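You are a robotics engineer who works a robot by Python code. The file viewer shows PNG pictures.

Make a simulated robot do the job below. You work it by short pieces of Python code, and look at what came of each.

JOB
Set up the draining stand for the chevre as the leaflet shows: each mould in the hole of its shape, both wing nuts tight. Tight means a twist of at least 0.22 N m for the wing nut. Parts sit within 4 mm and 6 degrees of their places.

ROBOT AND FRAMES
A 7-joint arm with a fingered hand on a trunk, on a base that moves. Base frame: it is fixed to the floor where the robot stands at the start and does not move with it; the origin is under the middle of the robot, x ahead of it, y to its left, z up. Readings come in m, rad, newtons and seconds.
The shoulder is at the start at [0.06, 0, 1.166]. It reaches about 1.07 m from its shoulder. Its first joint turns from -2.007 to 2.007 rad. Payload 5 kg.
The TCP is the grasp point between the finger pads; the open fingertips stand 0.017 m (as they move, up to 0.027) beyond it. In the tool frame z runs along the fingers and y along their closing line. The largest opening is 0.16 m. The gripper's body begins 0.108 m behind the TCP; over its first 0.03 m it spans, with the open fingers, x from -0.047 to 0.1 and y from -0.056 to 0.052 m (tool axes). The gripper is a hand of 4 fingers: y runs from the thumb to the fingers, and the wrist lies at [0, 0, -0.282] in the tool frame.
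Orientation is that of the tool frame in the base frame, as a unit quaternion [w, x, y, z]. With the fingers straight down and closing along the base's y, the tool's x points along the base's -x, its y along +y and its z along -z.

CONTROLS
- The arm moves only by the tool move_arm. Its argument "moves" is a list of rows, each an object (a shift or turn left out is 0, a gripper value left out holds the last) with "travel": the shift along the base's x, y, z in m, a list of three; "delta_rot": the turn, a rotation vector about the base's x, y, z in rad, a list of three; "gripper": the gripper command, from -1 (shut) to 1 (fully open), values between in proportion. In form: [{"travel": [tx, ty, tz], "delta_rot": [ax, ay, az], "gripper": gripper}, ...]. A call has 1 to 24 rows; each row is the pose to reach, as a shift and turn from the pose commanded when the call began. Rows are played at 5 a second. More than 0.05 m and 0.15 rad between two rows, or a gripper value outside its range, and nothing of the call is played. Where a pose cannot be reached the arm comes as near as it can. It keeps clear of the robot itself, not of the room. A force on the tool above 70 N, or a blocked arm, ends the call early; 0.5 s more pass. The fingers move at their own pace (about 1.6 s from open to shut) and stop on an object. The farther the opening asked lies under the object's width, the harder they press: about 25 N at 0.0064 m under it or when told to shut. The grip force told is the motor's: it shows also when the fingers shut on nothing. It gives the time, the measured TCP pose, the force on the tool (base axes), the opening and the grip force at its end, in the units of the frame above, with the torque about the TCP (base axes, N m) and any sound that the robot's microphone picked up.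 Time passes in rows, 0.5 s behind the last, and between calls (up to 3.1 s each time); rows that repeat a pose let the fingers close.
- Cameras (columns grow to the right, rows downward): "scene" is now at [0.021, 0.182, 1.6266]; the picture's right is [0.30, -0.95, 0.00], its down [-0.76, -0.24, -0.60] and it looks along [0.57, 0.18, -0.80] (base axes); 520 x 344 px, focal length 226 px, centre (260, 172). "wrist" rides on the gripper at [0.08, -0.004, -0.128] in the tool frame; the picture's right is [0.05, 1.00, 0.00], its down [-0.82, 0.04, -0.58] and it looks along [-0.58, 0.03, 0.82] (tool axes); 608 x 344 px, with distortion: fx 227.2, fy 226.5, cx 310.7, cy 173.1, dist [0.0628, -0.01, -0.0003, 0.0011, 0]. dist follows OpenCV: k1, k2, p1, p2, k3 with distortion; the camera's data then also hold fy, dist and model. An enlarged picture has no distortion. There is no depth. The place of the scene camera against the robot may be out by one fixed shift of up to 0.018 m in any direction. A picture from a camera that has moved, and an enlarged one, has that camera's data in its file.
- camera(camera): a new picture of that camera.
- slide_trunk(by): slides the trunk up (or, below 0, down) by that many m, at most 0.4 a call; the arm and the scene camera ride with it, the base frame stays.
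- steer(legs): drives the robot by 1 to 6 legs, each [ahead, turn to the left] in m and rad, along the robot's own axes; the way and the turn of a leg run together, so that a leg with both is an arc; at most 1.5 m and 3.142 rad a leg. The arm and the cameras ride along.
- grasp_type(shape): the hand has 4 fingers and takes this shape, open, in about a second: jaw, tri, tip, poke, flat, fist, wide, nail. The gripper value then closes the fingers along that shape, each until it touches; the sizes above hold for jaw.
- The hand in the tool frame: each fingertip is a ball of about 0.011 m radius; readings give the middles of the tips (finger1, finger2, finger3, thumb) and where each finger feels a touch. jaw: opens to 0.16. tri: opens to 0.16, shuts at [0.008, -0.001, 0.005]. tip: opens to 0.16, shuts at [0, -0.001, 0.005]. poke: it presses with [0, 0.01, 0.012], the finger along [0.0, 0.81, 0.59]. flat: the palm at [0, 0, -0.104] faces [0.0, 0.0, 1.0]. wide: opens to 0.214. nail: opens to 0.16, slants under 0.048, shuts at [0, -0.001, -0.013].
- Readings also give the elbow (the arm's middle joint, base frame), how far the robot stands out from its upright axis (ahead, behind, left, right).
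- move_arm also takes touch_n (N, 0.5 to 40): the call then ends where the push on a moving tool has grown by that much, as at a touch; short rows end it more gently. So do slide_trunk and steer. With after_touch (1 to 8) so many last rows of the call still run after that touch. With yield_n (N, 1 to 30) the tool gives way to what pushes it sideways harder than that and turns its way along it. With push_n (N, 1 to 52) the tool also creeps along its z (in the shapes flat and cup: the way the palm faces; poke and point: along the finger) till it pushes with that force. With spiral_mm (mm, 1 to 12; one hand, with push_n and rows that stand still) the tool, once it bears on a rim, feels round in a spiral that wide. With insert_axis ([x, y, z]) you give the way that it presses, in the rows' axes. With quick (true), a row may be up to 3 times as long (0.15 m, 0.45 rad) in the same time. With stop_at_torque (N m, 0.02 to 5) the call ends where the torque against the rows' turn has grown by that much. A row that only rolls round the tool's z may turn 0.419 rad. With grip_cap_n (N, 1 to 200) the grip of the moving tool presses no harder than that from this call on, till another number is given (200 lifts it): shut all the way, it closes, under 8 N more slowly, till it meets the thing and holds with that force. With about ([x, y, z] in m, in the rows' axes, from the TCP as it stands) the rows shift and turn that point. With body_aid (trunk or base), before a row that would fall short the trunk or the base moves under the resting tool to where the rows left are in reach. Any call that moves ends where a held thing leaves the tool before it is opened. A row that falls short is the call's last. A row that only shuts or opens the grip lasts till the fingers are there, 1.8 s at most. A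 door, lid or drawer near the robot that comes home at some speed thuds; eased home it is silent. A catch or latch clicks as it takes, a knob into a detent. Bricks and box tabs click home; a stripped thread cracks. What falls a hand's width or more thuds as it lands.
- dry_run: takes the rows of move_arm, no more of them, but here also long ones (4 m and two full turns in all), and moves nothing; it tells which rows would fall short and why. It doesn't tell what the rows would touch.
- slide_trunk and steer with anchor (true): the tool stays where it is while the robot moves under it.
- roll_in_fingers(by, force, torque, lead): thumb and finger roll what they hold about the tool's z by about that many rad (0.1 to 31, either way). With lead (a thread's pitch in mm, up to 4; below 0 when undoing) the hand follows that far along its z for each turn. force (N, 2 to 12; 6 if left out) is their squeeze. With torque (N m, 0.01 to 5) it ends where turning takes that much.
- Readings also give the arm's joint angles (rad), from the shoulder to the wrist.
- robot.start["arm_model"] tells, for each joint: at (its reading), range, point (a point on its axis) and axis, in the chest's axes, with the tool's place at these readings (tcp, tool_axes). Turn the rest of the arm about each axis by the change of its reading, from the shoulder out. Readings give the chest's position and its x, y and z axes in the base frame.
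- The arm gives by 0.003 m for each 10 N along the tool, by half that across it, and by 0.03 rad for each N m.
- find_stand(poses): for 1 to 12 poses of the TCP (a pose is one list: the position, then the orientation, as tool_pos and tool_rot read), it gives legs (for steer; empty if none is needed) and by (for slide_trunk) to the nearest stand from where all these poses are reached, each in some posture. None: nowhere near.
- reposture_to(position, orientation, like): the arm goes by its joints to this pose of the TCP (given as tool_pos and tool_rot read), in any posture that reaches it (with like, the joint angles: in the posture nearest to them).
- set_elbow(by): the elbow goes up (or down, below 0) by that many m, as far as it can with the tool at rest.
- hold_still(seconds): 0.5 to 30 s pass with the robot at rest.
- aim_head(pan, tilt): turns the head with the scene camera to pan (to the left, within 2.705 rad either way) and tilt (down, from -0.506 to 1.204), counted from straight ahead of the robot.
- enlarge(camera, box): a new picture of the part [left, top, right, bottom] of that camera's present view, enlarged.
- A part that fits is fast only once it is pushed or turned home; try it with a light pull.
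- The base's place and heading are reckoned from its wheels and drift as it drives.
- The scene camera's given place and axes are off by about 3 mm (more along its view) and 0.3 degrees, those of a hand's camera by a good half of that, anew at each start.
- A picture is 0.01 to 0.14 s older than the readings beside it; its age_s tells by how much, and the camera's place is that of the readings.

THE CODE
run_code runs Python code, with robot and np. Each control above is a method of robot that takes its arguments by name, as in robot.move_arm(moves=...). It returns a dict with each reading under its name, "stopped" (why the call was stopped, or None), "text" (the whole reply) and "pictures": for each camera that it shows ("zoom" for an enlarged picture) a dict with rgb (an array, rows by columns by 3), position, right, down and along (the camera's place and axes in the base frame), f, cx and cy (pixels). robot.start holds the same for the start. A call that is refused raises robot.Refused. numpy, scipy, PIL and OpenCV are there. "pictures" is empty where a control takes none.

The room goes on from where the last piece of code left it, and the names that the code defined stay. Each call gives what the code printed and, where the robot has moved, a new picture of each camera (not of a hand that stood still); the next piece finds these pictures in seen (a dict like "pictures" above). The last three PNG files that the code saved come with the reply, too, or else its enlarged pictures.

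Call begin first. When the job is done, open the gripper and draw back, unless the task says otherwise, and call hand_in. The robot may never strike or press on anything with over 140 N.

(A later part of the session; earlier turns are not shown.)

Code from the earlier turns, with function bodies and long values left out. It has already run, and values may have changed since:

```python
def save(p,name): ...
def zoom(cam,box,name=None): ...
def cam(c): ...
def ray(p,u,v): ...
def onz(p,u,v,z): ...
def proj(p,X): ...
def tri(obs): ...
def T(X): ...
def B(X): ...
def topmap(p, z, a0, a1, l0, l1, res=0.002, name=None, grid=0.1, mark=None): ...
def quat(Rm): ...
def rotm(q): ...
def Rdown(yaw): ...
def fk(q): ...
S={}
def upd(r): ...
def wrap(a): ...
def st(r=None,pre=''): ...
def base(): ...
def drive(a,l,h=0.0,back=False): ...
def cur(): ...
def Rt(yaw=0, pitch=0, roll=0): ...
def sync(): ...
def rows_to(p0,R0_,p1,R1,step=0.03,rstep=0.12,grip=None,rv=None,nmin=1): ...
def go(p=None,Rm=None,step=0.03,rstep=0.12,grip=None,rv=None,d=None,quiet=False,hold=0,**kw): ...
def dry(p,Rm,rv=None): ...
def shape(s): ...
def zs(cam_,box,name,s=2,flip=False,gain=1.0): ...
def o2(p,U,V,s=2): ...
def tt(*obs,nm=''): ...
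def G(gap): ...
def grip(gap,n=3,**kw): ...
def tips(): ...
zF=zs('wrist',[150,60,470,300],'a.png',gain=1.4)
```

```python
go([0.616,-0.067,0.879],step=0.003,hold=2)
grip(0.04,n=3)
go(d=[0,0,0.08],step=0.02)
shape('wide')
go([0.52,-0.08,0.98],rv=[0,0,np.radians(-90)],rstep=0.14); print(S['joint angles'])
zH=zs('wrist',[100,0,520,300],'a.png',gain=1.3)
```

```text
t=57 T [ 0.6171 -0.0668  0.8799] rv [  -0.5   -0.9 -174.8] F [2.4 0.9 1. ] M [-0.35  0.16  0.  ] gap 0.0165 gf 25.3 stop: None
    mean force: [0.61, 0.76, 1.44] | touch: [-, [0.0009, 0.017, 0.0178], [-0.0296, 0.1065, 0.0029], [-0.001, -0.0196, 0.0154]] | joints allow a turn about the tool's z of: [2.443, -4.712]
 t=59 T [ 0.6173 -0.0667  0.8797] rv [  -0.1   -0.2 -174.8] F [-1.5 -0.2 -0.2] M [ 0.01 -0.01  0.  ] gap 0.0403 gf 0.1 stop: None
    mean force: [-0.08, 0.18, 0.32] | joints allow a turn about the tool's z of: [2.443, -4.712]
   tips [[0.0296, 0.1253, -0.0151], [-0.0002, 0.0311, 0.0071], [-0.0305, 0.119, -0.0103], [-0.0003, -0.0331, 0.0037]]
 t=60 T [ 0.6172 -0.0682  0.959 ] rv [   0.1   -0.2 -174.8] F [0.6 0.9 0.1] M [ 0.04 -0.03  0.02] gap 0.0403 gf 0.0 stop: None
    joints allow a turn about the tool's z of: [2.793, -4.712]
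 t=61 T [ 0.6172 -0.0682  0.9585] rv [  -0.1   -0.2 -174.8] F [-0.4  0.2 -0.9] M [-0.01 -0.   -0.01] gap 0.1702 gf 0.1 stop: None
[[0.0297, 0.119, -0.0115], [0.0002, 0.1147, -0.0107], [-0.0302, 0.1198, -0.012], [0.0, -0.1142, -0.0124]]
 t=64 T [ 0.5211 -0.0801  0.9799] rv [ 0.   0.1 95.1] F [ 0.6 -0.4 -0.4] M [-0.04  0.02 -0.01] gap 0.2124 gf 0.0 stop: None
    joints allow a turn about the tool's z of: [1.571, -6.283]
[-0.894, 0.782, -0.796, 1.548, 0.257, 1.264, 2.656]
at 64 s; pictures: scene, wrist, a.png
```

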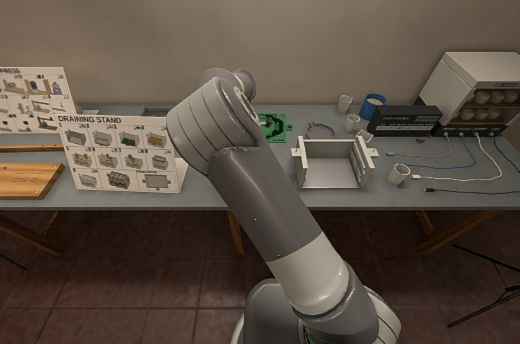

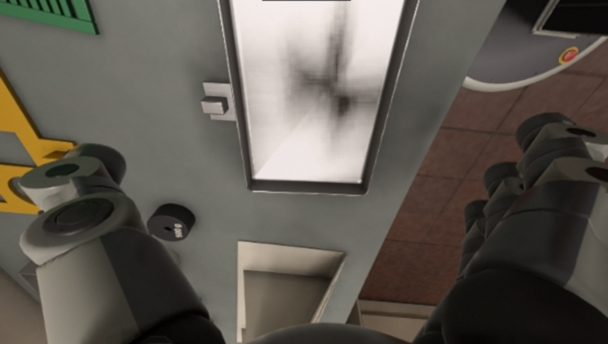

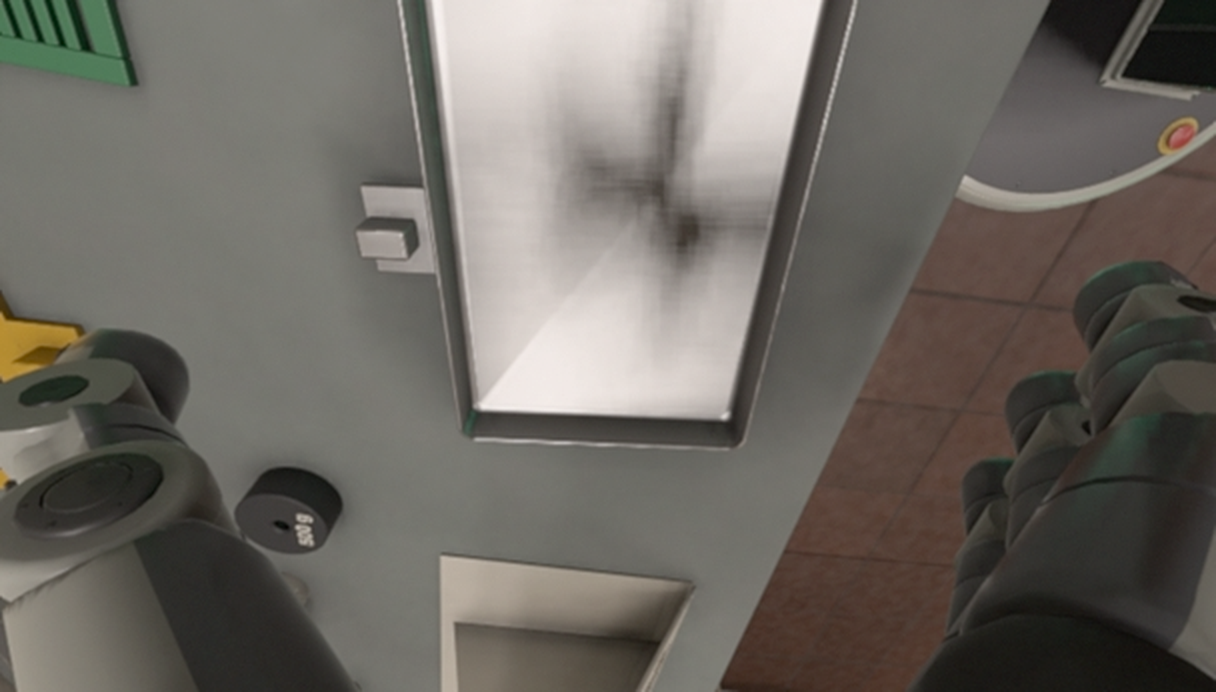

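```python
def oz(p,U,V,z,s=2): return T(onz(*o2(p,U,V,s),z))
for z in (0.877,0.879):
    print(z)
    for u in [(401,10),(460,400),(853,10),(750,400),(500,441),(700,447),(357,232),(403,233),(364,259),(407,258)]: print(u,oz(zH,*u,z))
topmap(zH,0.878,0.42,0.68,-0.16,0.08,0.0004,'a.png',grid=0.02);
```

```text
0.877
(401, 10) [ 0.6057 -0.1519  0.877 ]
(460, 400) [0.5892 0.0155 0.877 ]
(853, 10) [ 0.4488 -0.1737  0.877 ]
(750, 400) [ 0.4366 -0.0057  0.877 ]
(500, 441) [0.5676 0.0411 0.877 ]
(700, 447) [0.4553 0.0299 0.877 ]
(357, 232) [ 0.6314 -0.0693  0.877 ]
(403, 233) [ 0.6117 -0.0716  0.877 ]
(364, 259) [ 0.63   -0.0572  0.877 ]
(407, 258) [ 0.6108 -0.0603  0.877 ]
0.879
(401, 10) [ 0.6051 -0.1519  0.879 ]
(460, 400) [0.5887 0.014  0.879 ]
(853, 10) [ 0.4495 -0.1736  0.879 ]
(750, 400) [ 0.4374 -0.0071  0.879 ]
(500, 441) [0.5673 0.0394 0.879 ]
(700, 447) [0.456  0.0283 0.879 ]
(357, 232) [ 0.6306 -0.07    0.879 ]
(403, 233) [ 0.611  -0.0723  0.879 ]
(364, 259) [ 0.6291 -0.0581  0.879 ]
(407, 258) [ 0.6102 -0.0612  0.879 ]
at 64 s; pictures: a.png
```

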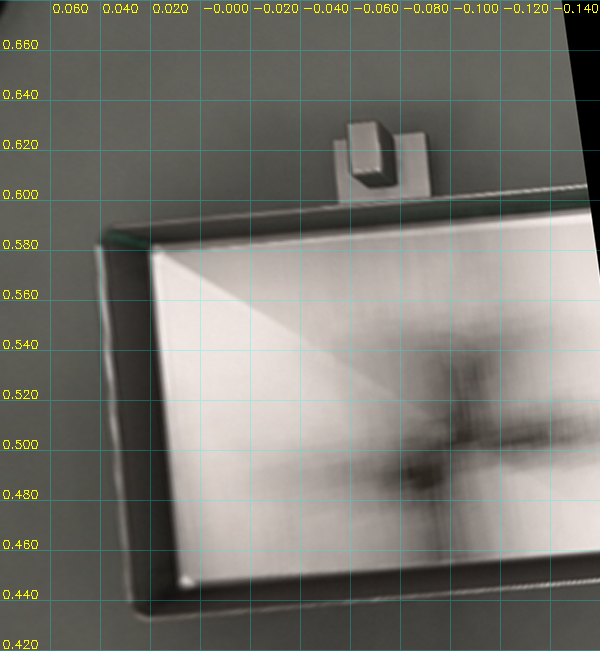

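```python
def gripv(g,n=3,**kw):
    r=upd(robot.move_arm(moves=[{'gripper':float(g)}]*n,**kw)); st(r); print('   tips',r['fingertips']); return r
gripv(0.47)
gripv(0.68)
go([0.5176,-0.0466,0.92],Rt(95),hold=1)
print(tips())
zH=zs('wrist',[0,30,608,344],'a.png',gain=1.3)
```

```text
t=66 T [ 0.5209 -0.08    0.9801] rv [-0.2 -0.1 95.2] F [ 0.  -0.3  1.1] M [-0.01 -0.01 -0.01] gap 0.1575 gf 0.1 stop: None
    mean force: [0.08, 0.14, -0.08] | joints allow a turn about the tool's z of: [1.571, -6.283]
   tips [[0.0299, 0.0889, 0.0063], [-0.0006, 0.0888, 0.0053], [-0.0302, 0.0883, 0.0059], [0.0005, -0.0914, 0.004]]
 t=67 T [ 0.521  -0.0801  0.9801] rv [-0.2 -0.1 95.2] F [ 0.9  0.3 -0.8] M [-0.    0.01 -0.04] gap 0.1788 gf 0.0 stop: None
    mean force: [0.01, 0.13, -0.03] | joints allow a turn about the tool's z of: [1.571, -6.283]
   tips [[0.0305, 0.1002, 0.0008], [-0.0003, 0.1, -0.0005], [-0.0305, 0.1004, 0.0003], [0.0001, -0.1034, -0.0007]]
 t=68 T [ 0.5188 -0.0467  0.9195] rv [ 0.   0.  95.1] F [-0.5 -0.3 -0.7] M [-0.02  0.02  0.01] gap 0.1788 gf 0.1 stop: None
    joints allow a turn about the tool's z of: [1.047, -6.283]
[[ 0.4217 -0.0859  0.9187]
 [ 0.4192 -0.0552  0.92  ]
 [ 0.4161 -0.0252  0.9192]
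 [ 0.6218 -0.0377  0.9202]]
at 68 s; pictures: scene, wrist, a.png
```

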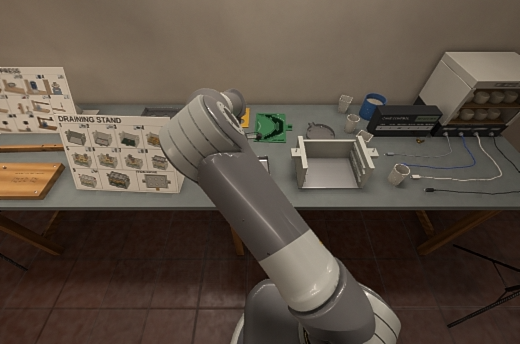

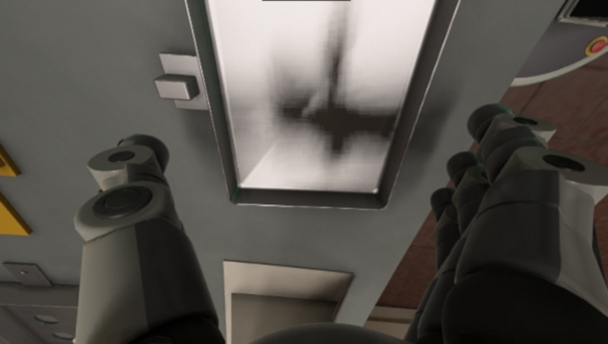

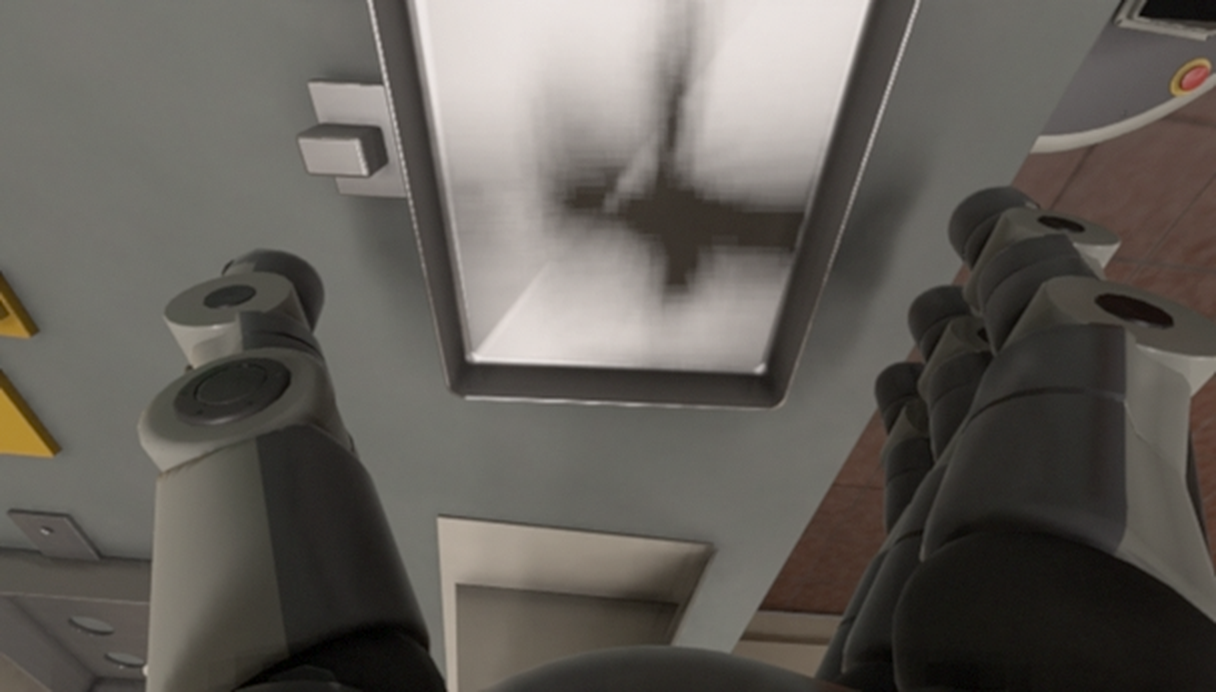

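```python
go([0.5176,-0.0466,0.8765],step=0.005,touch_n=3)
print(tips())
gripv(0.2,n=5)
print(tips())
z1=zs('wrist',[0,0,608,344],'a.png',gain=1.3)
go(d=[0,0,0.015],step=0.004,hold=4)
z2=zs('wrist',[0,0,608,344],'b.png',gain=1.3)
print(S['fingertips'])
```

```text
t=71 T [ 0.5182 -0.0462  0.8764] rv [ 0.   0.  95.1] F [-0.   0.1 -0.2] M [ 0.01  0.02 -0.04] gap 0.1788 gf 0.0 stop: None
    joints allow a turn about the tool's z of: [1.047, -6.283]
[[ 0.421  -0.0854  0.8756]
 [ 0.4185 -0.0547  0.8769]
 [ 0.4155 -0.0247  0.8761]
 [ 0.6212 -0.0372  0.8771]]
 t=72 T [ 0.5183 -0.0462  0.8773] rv [-0.5 -0.6 95.2] F [ 0.6 -0.4  0.8] M [ 0.   -0.33 -0.02] gap 0.1495 gf 24.9 stop: None
    mean force: [-0.47, -0.19, 0.3] | touch: [[0.0303, 0.0738, 0.0063], [0.0, 0.0726, 0.0074], [-0.0302, 0.0736, 0.0073], [0.0006, -0.0847, 0.0002]] | joints allow a turn about the tool's z of: [1.047, -6.283]
   tips [[0.03, 0.0808, 0.0054], [0.0004, 0.0805, 0.0065], [-0.0305, 0.0811, 0.0066], [-0.0007, -0.0944, 0.0016]]
[[ 0.4406 -0.0834  0.8709]
 [ 0.4383 -0.0539  0.8698]
 [ 0.4349 -0.0231  0.8697]
 [ 0.6123 -0.0369  0.8769]]
 t=74 T [ 0.5175 -0.0459  0.8909] rv [ 0.2 -0.2 95.3] F [-0.4 -0.2 -3.3] M [0.11 0.04 0.02] gap 0.1503 gf 24.9 stop: None
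    mean force: [-0.12, -0.06, -3.75] | touch: [[0.03, 0.0729, 0.006], [0.0009, 0.0725, 0.0067], [-0.0295, 0.0735, 0.0065], [0.0004, -0.0849, 0.0007]] | joints allow a turn about the tool's z of: [1.047, -6.283]
[[0.03, 0.0808, 0.0054], [0.0004, 0.0805, 0.0065], [-0.0297, 0.0811, 0.0059], [0.0004, -0.0948, 0.0029]]
at 74 s; pictures: scene, wrist, a.png, b.png
```

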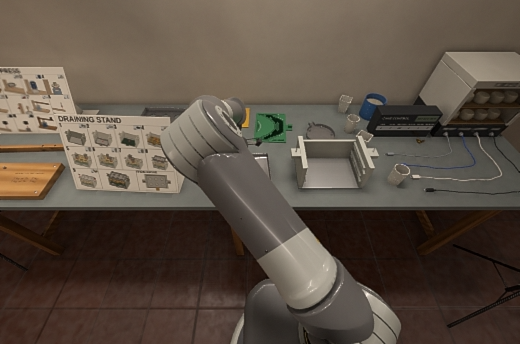

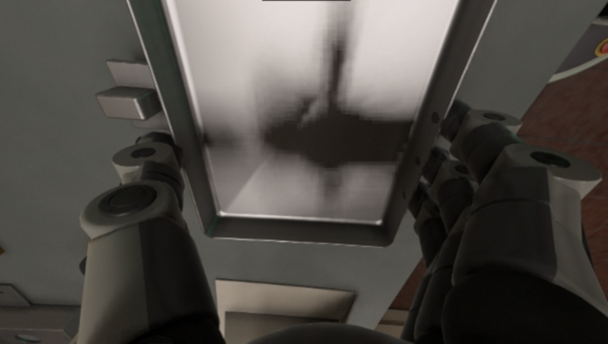

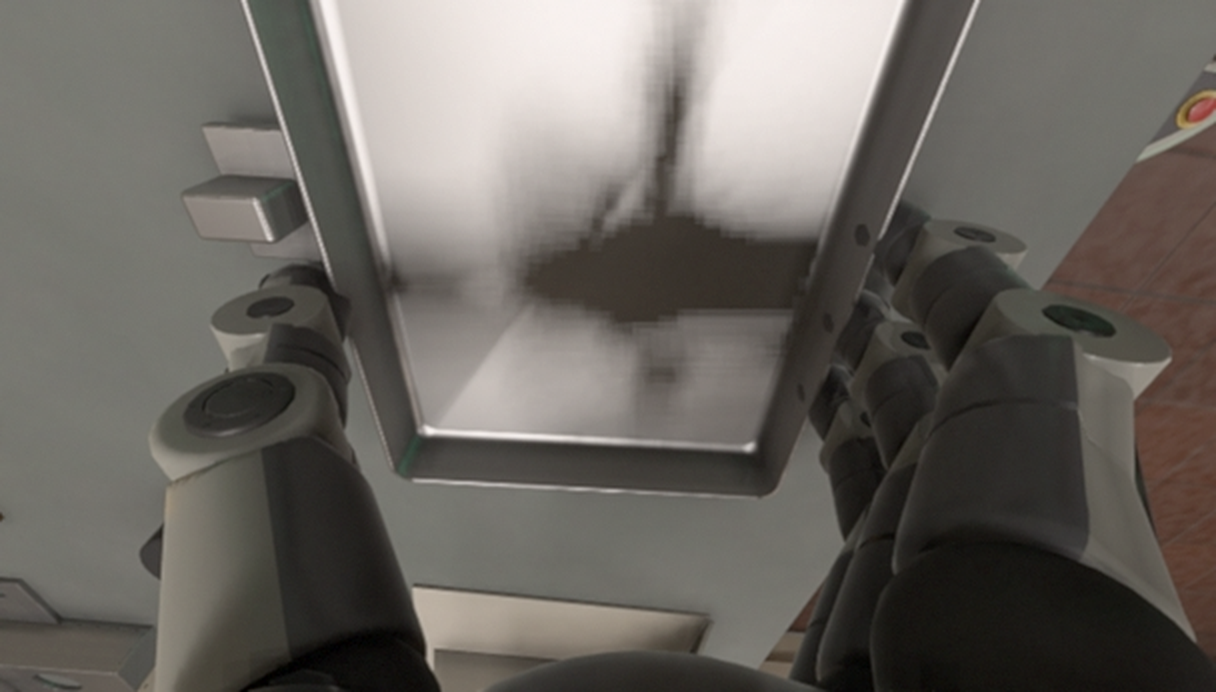

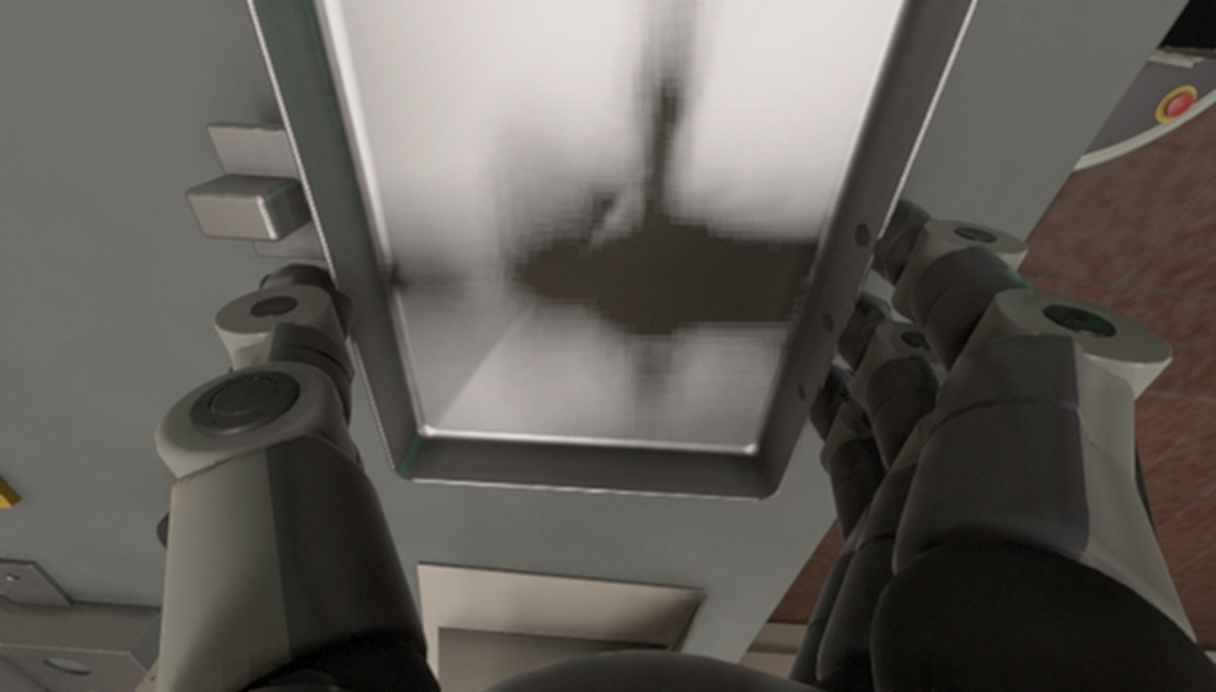

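```python
def intool(p,U,V,zt,pose=None,s=2):
    o,d=ray(*o2(p,U,V,s)); pc,Rc=pose or cur()
    o=Rc.T@(T(o)-pc); d=Rc.T@T(d); return o+d*(zt-o[2])/d[2]
for u in [(250,10),(385,440),(971,10),(790,450),(440,481),(730,496),(189,196),(266,196),(204,237),(274,239)]: print(u,intool(z2,*u,-0.002))
go([0.47,-0.046,0.92],step=0.015)
go(rv=[0,0,np.radians(174.5)],rstep=0.09); print(S['fingertips'],S['joint angles'])
go([0.33,-0.046,0.91],step=0.02)
go([0.33,-0.455,0.90],Rt(-89.5),step=0.02,hold=3); print(S['fingertips'],S['joint angles'])
z3=zs('wrist',[0,0,608,344],'a.png',gain=1.3)
zS=zs('scene',[270,120,390,230],'b.png',gain=1.2)
```

```text
(250, 10) [ 0.0801 -0.0823 -0.002 ]
(385, 440) [-0.0529 -0.0831 -0.002 ]
(971, 10) [ 0.0879  0.0744 -0.002 ]
(790, 450) [-0.0508  0.0722 -0.002 ]
(440, 481) [-0.0759 -0.0661 -0.002 ]
(730, 496) [-0.0797  0.0544 -0.002 ]
(189, 196) [ 0.0382 -0.1144 -0.002 ]
(266, 196) [ 0.0392 -0.0938 -0.002 ]
(204, 237) [ 0.0266 -0.1155 -0.002 ]
(274, 239) [ 0.027  -0.0961 -0.002 ]
 t=75 T [ 0.4697 -0.0456  0.9202] rv [ 0.  -0.3 95.2] F [ 0.3 -0.5 -4.1] M [ 0.11  0.08 -0.05] gap 0.1502 gf 25.3 stop: None
    touch: [[0.0301, 0.0739, 0.0062], [-0.0002, 0.0728, 0.0071], [-0.03, 0.073, 0.0067], [0.0003, -0.085, 0.0013]] | joints allow a turn about the tool's z of: [1.222, -6.283]
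 t=83 T [ 0.4706 -0.047   0.9199] rv [ -0.1  -0.2 -90.5] F [ 0.2  0.2 -3.4] M [-0.11 -0.04  0.  ] gap 0.1489 gf 25.6 stop: None
    touch: [[0.0295, 0.0718, 0.0073], [0.0002, 0.0724, 0.0075], [-0.0291, 0.0719, 0.007], [-0.0004, -0.0859, 0.0003]] | joints allow a turn about the tool's z of: [4.189, -3.665]
[[0.0305, 0.08, 0.0061], [-0.0004, 0.0801, 0.0064], [-0.0298, 0.0797, 0.0072], [0.0002, -0.0972, 0.0019]] [-0.464, 0.648, -0.023, 1.702, -0.232, 0.922, 0.213]
 t=85 T [ 0.33   -0.0461  0.9104] rv [  0.    0.1 -90.7] F [ 0.6 -0.2 -3.7] M [-0.14 -0.03 -0.01] gap 0.1489 gf 24.8 stop: None
    touch: [[0.0302, 0.0715, 0.0074], [0.0002, 0.0723, 0.0069], [-0.0301, 0.0715, 0.0077], [0.0, -0.0861, -0.0003]] | joints allow a turn about the tool's z of: [4.363, -4.014]
 t=90 T [ 0.3317 -0.4569  0.8982] rv [  0.    0.  -89.4] F [-0.5 -0.1 -4.2] M [-0.13 -0.05  0.  ] gap 0.149 gf 25.0 stop: None
    mean force: [0.15, -0.05, -4.22] | touch: [[0.0292, 0.0708, 0.0067], [-0.0005, 0.0704, 0.0073], [-0.0304, 0.0714, 0.007], [-0.0002, -0.0873, 0.0001]] | joints allow a turn about the tool's z of: [5.411, -3.142]
[[0.0302, 0.079, 0.0076], [-0.0011, 0.0785, 0.0064], [-0.0298, 0.0787, 0.0066], [0.0, -0.098, 0.0006]] [0.33, 0.394, -0.082, 2.251, -0.084, 0.576, -0.613]
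at 90 s; pictures: scene, wrist, a.png, b.png
```

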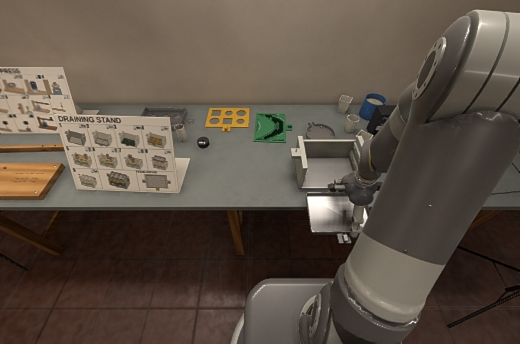

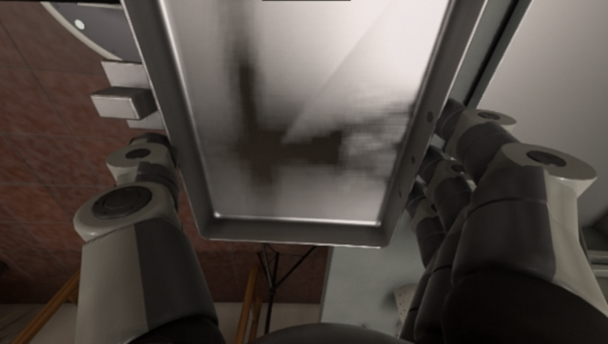

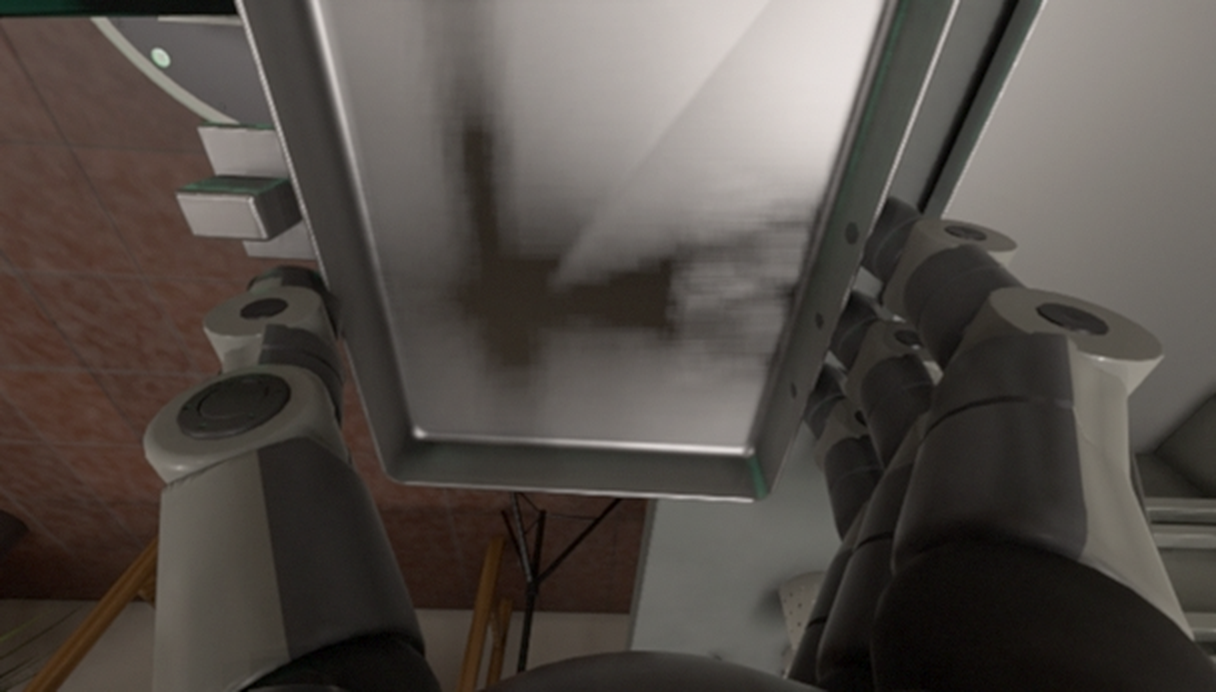

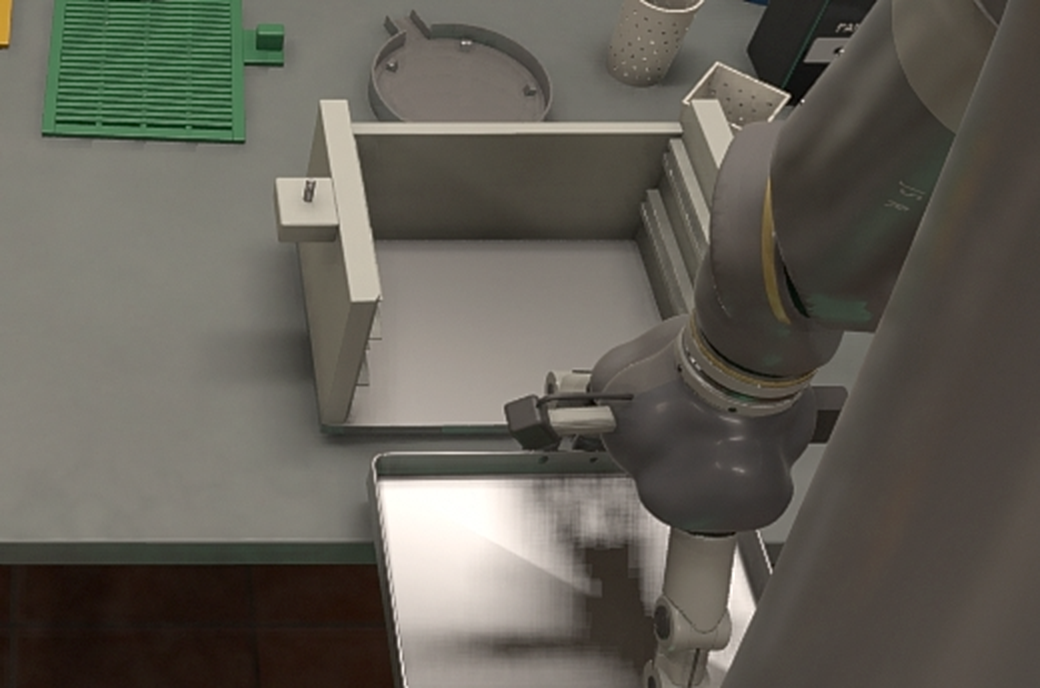

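```python
for u in [(243,10),(375,440),(956,10),(783,450),(440,484),(730,499),(178,196),(252,196),(193,237),(262,239)]: print(u,intool(z3,*u,-0.003))
go([0.362,-0.457,0.893],Rt(-88.8),step=0.01,hold=1)
zS=zs('scene',[280,150,367,207],'b.png',gain=1.2)
z3=zs('wrist',[0,0,608,344],'a.png',gain=1.3)
```

```text
(243, 10) [ 0.0785 -0.0855 -0.003 ]
(375, 440) [-0.0547 -0.0886 -0.003 ]
(956, 10) [ 0.0866  0.0691 -0.003 ]
(783, 450) [-0.0524  0.0681 -0.003 ]
(440, 484) [-0.0796 -0.068  -0.003 ]
(730, 499) [-0.0834  0.0536 -0.003 ]
(178, 196) [ 0.0365 -0.1189 -0.003 ]
(252, 196) [ 0.0375 -0.0992 -0.003 ]
(193, 237) [ 0.0249 -0.1202 -0.003 ]
(262, 239) [ 0.0253 -0.1011 -0.003 ]
 t=91 T [ 0.3625 -0.458   0.8942] rv [  0.    0.  -88.7] F [-0.2  0.2 -3.7] M [-0.13 -0.08 -0.02] gap 0.149 gf 25.4 stop: None
    touch: [[0.0295, 0.0701, 0.0069], [0.0, 0.0714, 0.0064], [-0.0302, 0.0716, 0.0069], [-0.0008, -0.0873, 0.0002]] | joints allow a turn about the tool's z of: [5.411, -3.142]
at 91 s; pictures: scene, wrist, b.png, a.png
```

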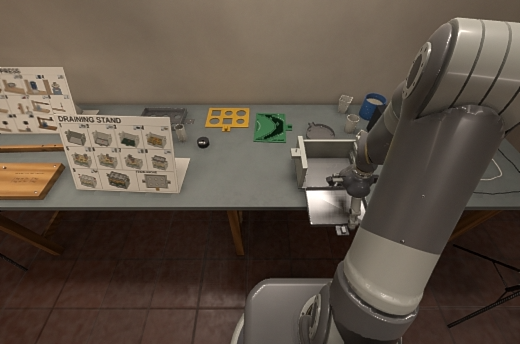

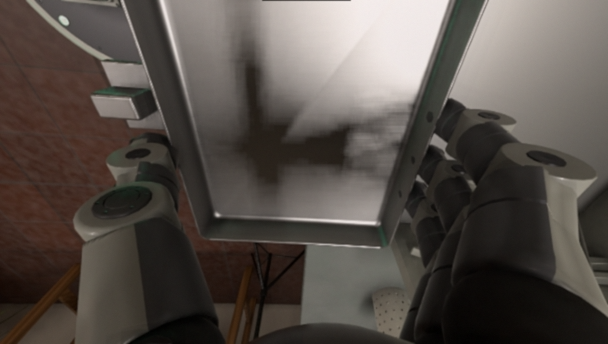

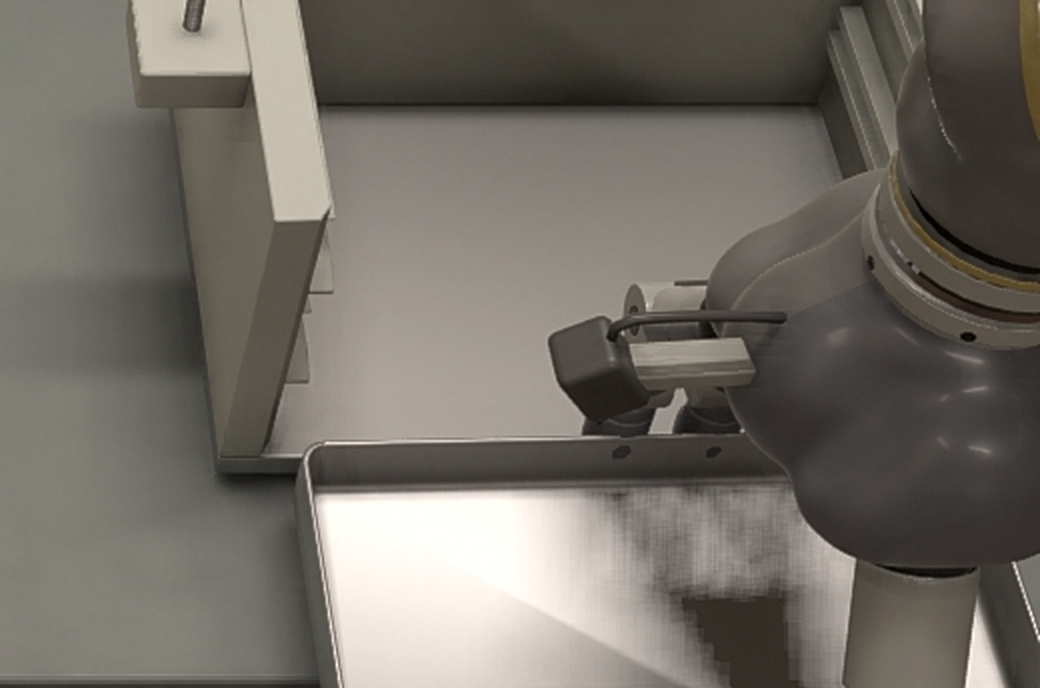

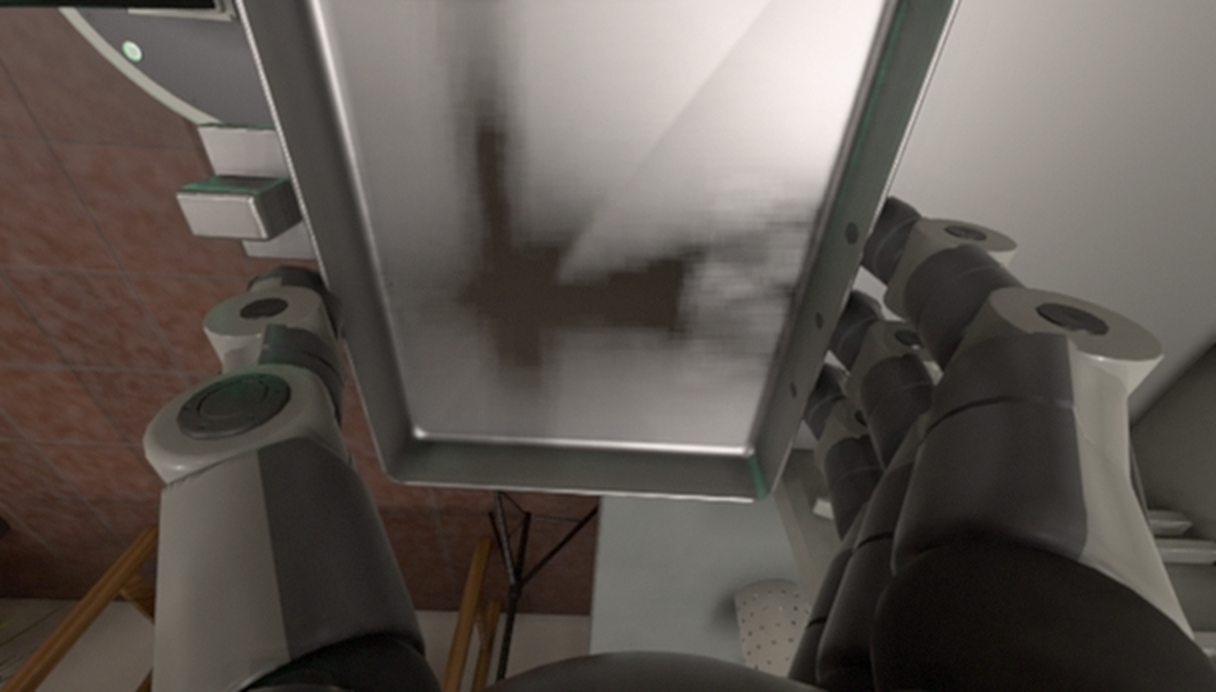

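```python
print('r1 in',oz(zS,309,381,0.9011),'r2 in',oz(zS,333,292,0.9506),'floor',oz(zS,274,435,0.866),oz(zS,820,103,0.866))
for u in [(303,475),(325,680),(330,442),(740,435)]: print(u,oz(zS,*u,0.894))
```

```text
r1 in [ 0.4519 -0.319   0.9011] r2 in [ 0.4508 -0.3186  0.9506] floor [ 0.4545 -0.3128  0.866 ] [ 0.6091 -0.536   0.866 ]
(303, 475) [ 0.4191 -0.3143  0.894 ]
(325, 680) [ 0.3427 -0.3122  0.894 ]
(330, 442) [ 0.4322 -0.3247  0.894 ]
(740, 435) [ 0.4362 -0.4605  0.894 ]
at 91 s; pictures: none, as the robot has not moved
```

```python
go([0.40,-0.4565,0.8925],Rt(-88.5),step=0.004,touch_n=4)
if not S['stopped']:
    go([0.485,-0.4565,0.8925],step=0.005,touch_n=4)
zS=zs('scene',[280,130,380,196],'b.png',gain=1.2)
print(S['fingertips'])
```

```text
t=94 T [ 0.4022 -0.4578  0.8926] rv [ -0.   -0.1 -88.3] F [-0.6 -0.1 -3.9] M [-0.13 -0.05 -0.05] gap 0.1503 gf 24.9 stop: None
    touch: [[0.0302, 0.0707, 0.0076], [-0.0005, 0.071, 0.007], [-0.0298, 0.0711, 0.0079], [-0.0007, -0.0878, 0.0012]] | joints allow a turn about the tool's z of: [5.236, -3.142]
 t=97 T [ 0.4857 -0.4574  0.8918] rv [  0.    0.1 -88.2] F [ 0.2  0.6 -2.4] M [ 0.07 -0.03  0.02] gap 0.1495 gf 24.9 stop: None
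    touch: [[0.0302, 0.0713, 0.0068], [0.0007, 0.0709, 0.0074], [-0.0301, 0.071, 0.0075], [-0.0002, -0.0867, 0.0008]] | joints allow a turn about the tool's z of: [5.061, -2.967]
[[0.0302, 0.079, 0.0076], [-0.0011, 0.0785, 0.0064], [-0.0298, 0.0787, 0.0066], [-0.0009, -0.0973, 0.0007]]
at 97 s; pictures: scene, wrist, b.png
```

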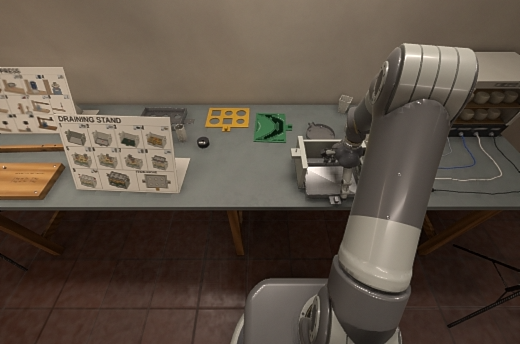

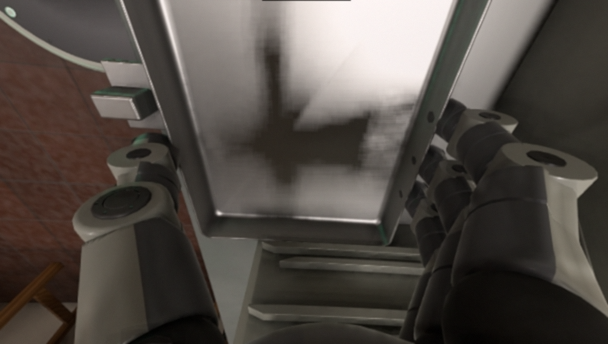

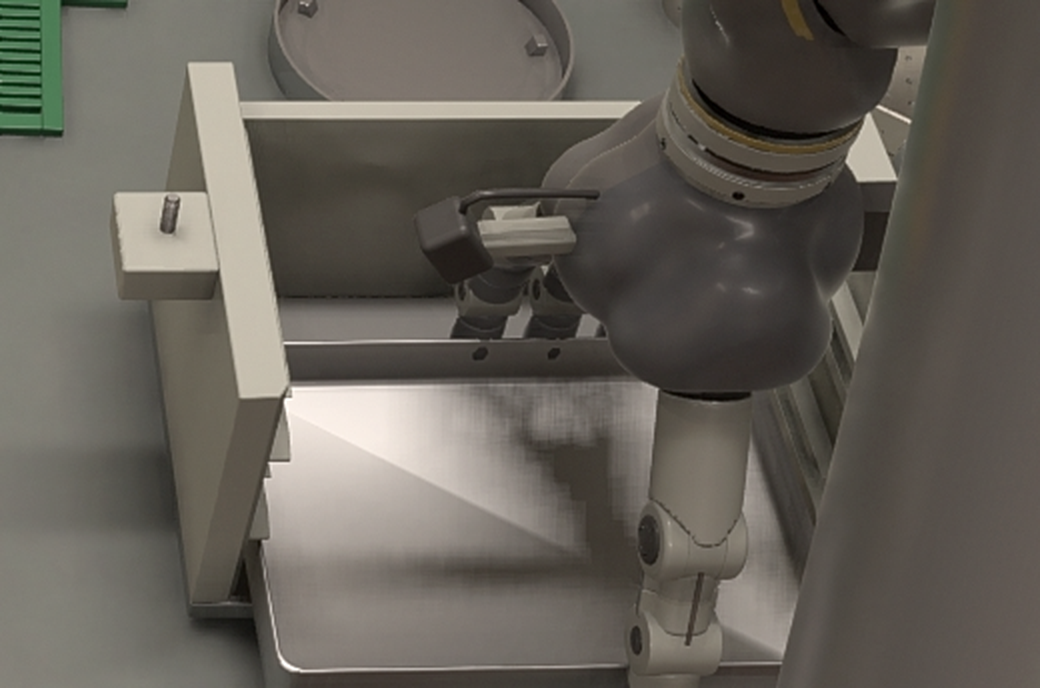

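```python
go(d=[0,0,-0.0025],step=0.001,hold=2)
gripv(0.6,n=3)
go(d=[-0.007,0,0],step=0.004)
print(tips())
go(d=[0,0,0.04],step=0.01,touch_n=4)
if not S['stopped']:
    go([0.44,-0.44,1.04],step=0.02)
    go([0.38,-0.427,1.03],Rt(0))
    z4=zs('wrist',[130,30,490,260],'a.png',gain=1.3)
```

```text
t=98 T [ 0.4858 -0.4574  0.8913] rv [ -0.1   0.2 -88.2] F [-0.2 -0.2 -0.2] M [0.09 0.13 0.04] gap 0.1494 gf 24.7 stop: None
    mean force: [0.15, -0.15, 0.46] | touch: [[0.0297, 0.0712, 0.0069], [-0.0001, 0.0709, 0.0074], [-0.0297, 0.0716, 0.007], [0.0005, -0.087, 0.0002]] | joints allow a turn about the tool's z of: [5.061, -2.967]
 t=100 T [ 0.4847 -0.4563  0.8898] rv [ -0.1   0.2 -88.4] F [-0.4  0.   0.3] M [-0.01 -0.01 -0.04] gap 0.1706 gf 0.1 stop: None
    mean force: [-0.05, -0.26, 0.37] | touch: [-, -, -, [0.0003, -0.0861, -0.0007]] | joints allow a turn about the tool's z of: [5.061, -2.967]
   tips [[0.0306, 0.0952, 0.0052], [-0.0004, 0.0964, 0.0025], [-0.0303, 0.0961, 0.0033], [0.0, -0.0992, 0.0008]]
 t=101 T [ 0.4797 -0.4563  0.8916] rv [  0.    0.  -88.4] F [ 0.5 -0.2 -0.3] M [-0.    0.01 -0.01] gap 0.1693 gf 0.1 stop: None
    joints allow a turn about the tool's z of: [5.061, -2.967]
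[[ 0.5741 -0.4232  0.8864]
 [ 0.5761 -0.4541  0.8891]
 [ 0.5766 -0.484   0.8883]
 [ 0.3806 -0.4591  0.8908]]
 t=103 T [ 0.4788 -0.4558  0.9303] rv [  0.    0.  -88.4] F [ 0.  -0.1  0. ] M [ 0.   -0.01 -0.02] gap 0.1692 gf 0.1 stop: None
    joints allow a turn about the tool's z of: [5.411, -2.967]
 t=105 T [ 0.4416 -0.4396  1.039 ] rv [ -0.   -0.1 -88.4] F [-0.2 -0.2 -0.2] M [ 0.01 -0.01  0.02] gap 0.1692 gf 0.1 stop: None
    joints allow a turn about the tool's z of: [5.585, -2.793]
 t=108 T [ 0.3801 -0.4262  1.031 ] rv [ 0.  -0.3  0.2] F [-0.5  0.4  0.8] M [0.02 0.02 0.02] gap 0.1692 gf 0.1 stop: None
    joints allow a turn about the tool's z of: [6.283, -0.873]
at 108 s; pictures: scene, wrist, a.png
```

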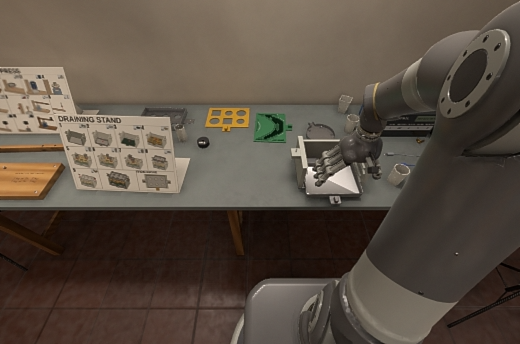

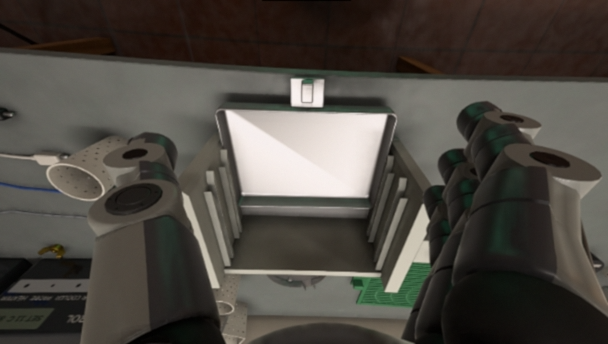

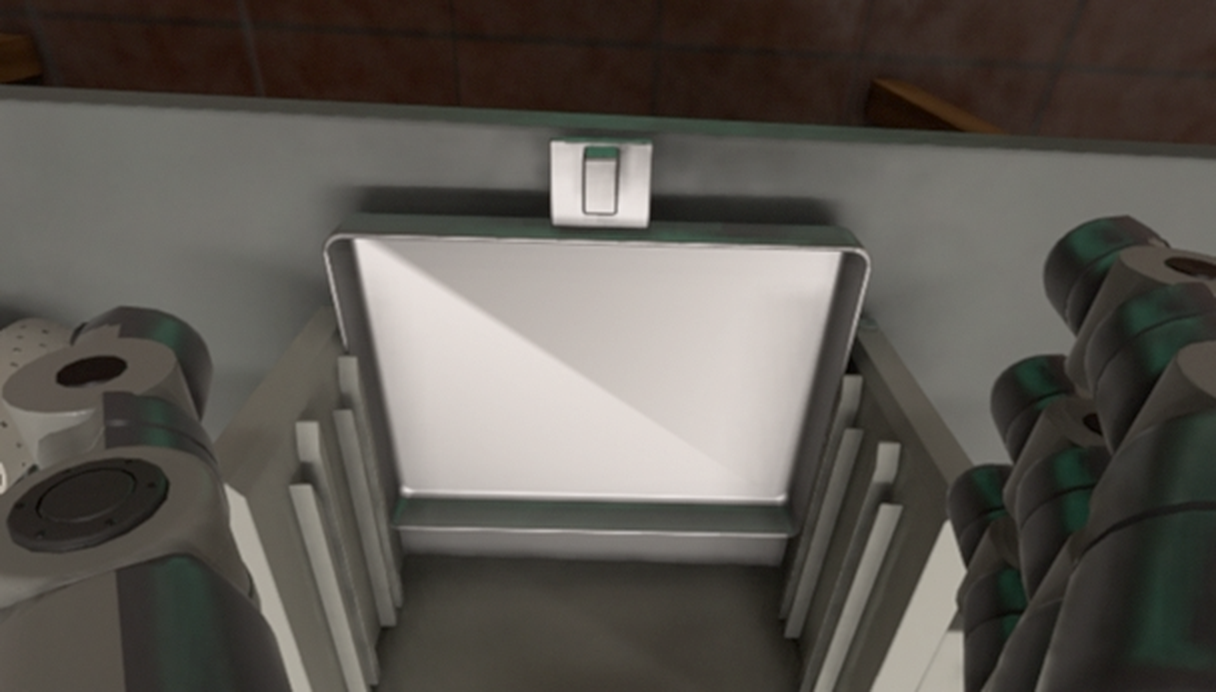

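```python
for u in [(584,160),(619,160),(584,213),(616,214)]: print(u,oz(z4,*u,0.889))
for u in [(400,236),(800,248),(430,528),(760,537)]: print(u,oz(z4,*u,0.888))
print(oz(z4,357,356,0.9023),oz(z4,318,421,0.950),oz(z4,879,442,0.9506),oz(z4,844,375,0.9011))
shape('jaw')
grip(0.004,n=3)
go([0.31,-0.439,0.93],Rt(0.5))
go([0.31,-0.439,0.887],step=0.01,touch_n=4)
print(tips())
z5=zs('wrist',[130,30,490,260],'a.png',gain=1.3)
```

```text
(584, 160) [ 0.3671 -0.4384  0.889 ]
(619, 160) [ 0.3664 -0.4254  0.889 ]
(584, 213) [ 0.387  -0.4378  0.889 ]
(616, 214) [ 0.3867 -0.4253  0.889 ]
(400, 236) [ 0.4005 -0.511   0.888 ]
(800, 248) [ 0.3968 -0.3504  0.888 ]
(430, 528) [ 0.5608 -0.5149  0.888 ]
(760, 537) [ 0.5578 -0.3379  0.888 ]
[ 0.4484 -0.5314  0.9023] [ 0.4485 -0.5313  0.95  ] [ 0.4464 -0.3241  0.9506] [ 0.4472 -0.3235  0.9011]
 t=109 T [ 0.3802 -0.4263  1.031 ] rv [-0.  -0.1 -0.1] F [ 0.6 -1.5  0. ] M [0.04 0.   0.04] gap 0.1598 gf 0.0 stop: None
[[0.0304, 0.0907, 0.0064], [0.0002, 0.0903, 0.0052], [-0.0299, 0.091, 0.0058], [-0.0006, -0.0921, 0.0043]]
 t=114 T [ 0.3802 -0.4263  1.031 ] rv [-0.  -0.1 -0.1] F [0.1 0.3 0.7] M [-0.04  0.   -0.01] gap 0.0072 gf 7.0 stop: None
    mean force: [-0.02, 0.03, -0.01] | joints allow a turn about the tool's z of: [6.283, -0.873]
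   tips [[0.0299, 0.0128, 0.0052], [0.0, 0.0133, 0.0058], [-0.0293, 0.012, 0.0061], [0.0008, -0.0173, 0.0041]]
 t=116 T [ 0.3109 -0.4398  0.9287] rv [-0.  -0.1  0.4] F [ 0.4 -0.   0.4] M [0.02 0.04 0.01] gap 0.0036 gf 0.0 stop: None
    joints allow a turn about the tool's z of: [6.283, -1.571]
 t=118 T [ 0.3107 -0.439   0.8868] rv [ 0.1 -0.   0.5] F [-0.4  0.1 -0.2] M [ 0.01 -0.03  0.  ] gap 0.0036 gf 0.0 stop: None
    joints allow a turn about the tool's z of: [6.283, -1.745]
[[ 0.2806 -0.4264  0.8816]
 [ 0.3111 -0.4259  0.8797]
 [ 0.3399 -0.4267  0.8807]
 [ 0.3105 -0.4529  0.8828]]
at 118 s; pictures: scene, wrist, a.png
```

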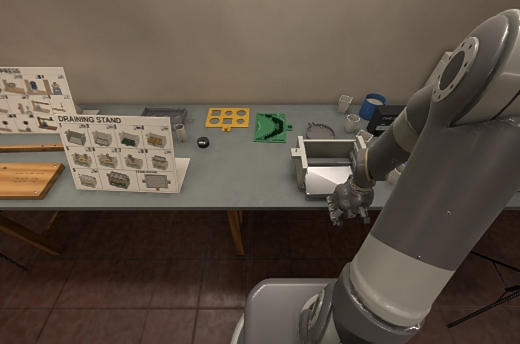

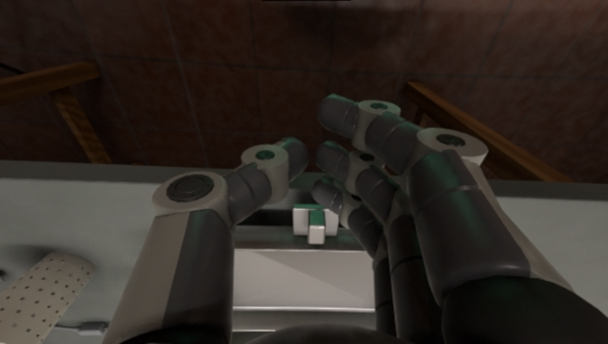

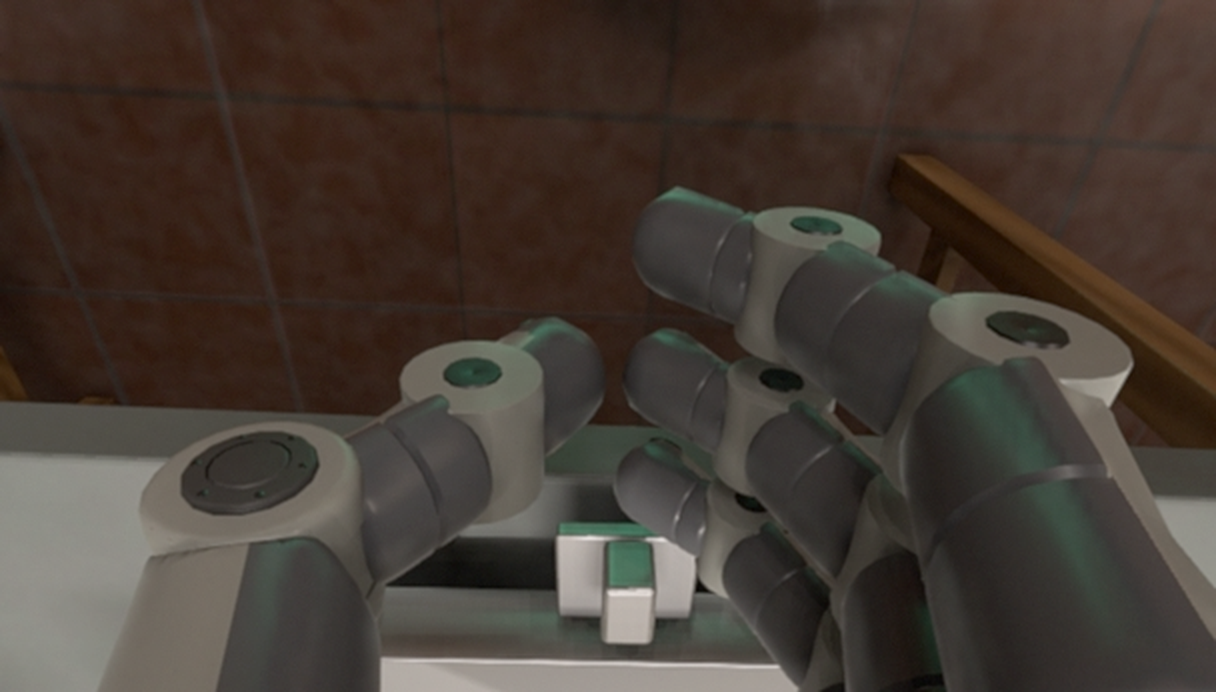

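```python
go([0.316,-0.4445,0.887],step=0.01)
go([0.36,-0.4430,0.887],step=0.003,touch_n=7)
print(tips())
if not S['stopped']:
    go([0.378,-0.4425,0.887],step=0.0015,touch_n=4)
print(tips())
z5=zs('wrist',[130,100,490,330],'a.png',gain=1.3)
zS=zs('scene',[280,130,380,196],'b.png',gain=1.2)
```

```text
t=119 T [ 0.3177 -0.4458  0.8882] rv [0.  0.  0.5] F [ 0.9 -1.1 -0.1] M [ 0.04  0.02 -0.02] gap 0.0036 gf 0.1 stop: None
    joints allow a turn about the tool's z of: [6.283, -1.571]
 t=122 T [ 0.3601 -0.4443  0.8868] rv [ 0.1 -0.   0.5] F [-0.8 -0.5  0.8] M [-0.01  0.06  0.01] gap 0.0036 gf 0.1 stop: None
    touch: [-, -, [-0.04, 0.0165, 0.0048], -] | joints allow a turn about the tool's z of: [6.283, -1.571]
[[ 0.3301 -0.4317  0.8816]
 [ 0.3606 -0.4311  0.8797]
 [ 0.3897 -0.4315  0.8807]
 [ 0.36   -0.4581  0.8828]]
 t=125 T [ 0.3752 -0.4434  0.8874] rv [ 0.1 -0.   0.5] F [-1.6  0.4  2.1] M [ 0.02 -0.04  0.12] gap 0.0036 gf 0.0 stop: stopped in row 13: the force on the tool changed by as much as was asked; the commanded pose now lies on the row's line, as far along as the tool got
    touch: [-, -, [-0.0393, 0.0149, 0.0072], -] | joints allow a turn about the tool's z of: [6.283, -1.571] | stopped in row 13: the force on the tool changed by as much as was asked; the commanded pose now lies on the row's line, as far along as the tool got
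[[ 0.3452 -0.4309  0.8822]
 [ 0.3757 -0.4303  0.8803]
 [ 0.4053 -0.4307  0.8812]
 [ 0.375  -0.4573  0.8834]]
at 125 s; pictures: scene, wrist, a.png, b.png
```

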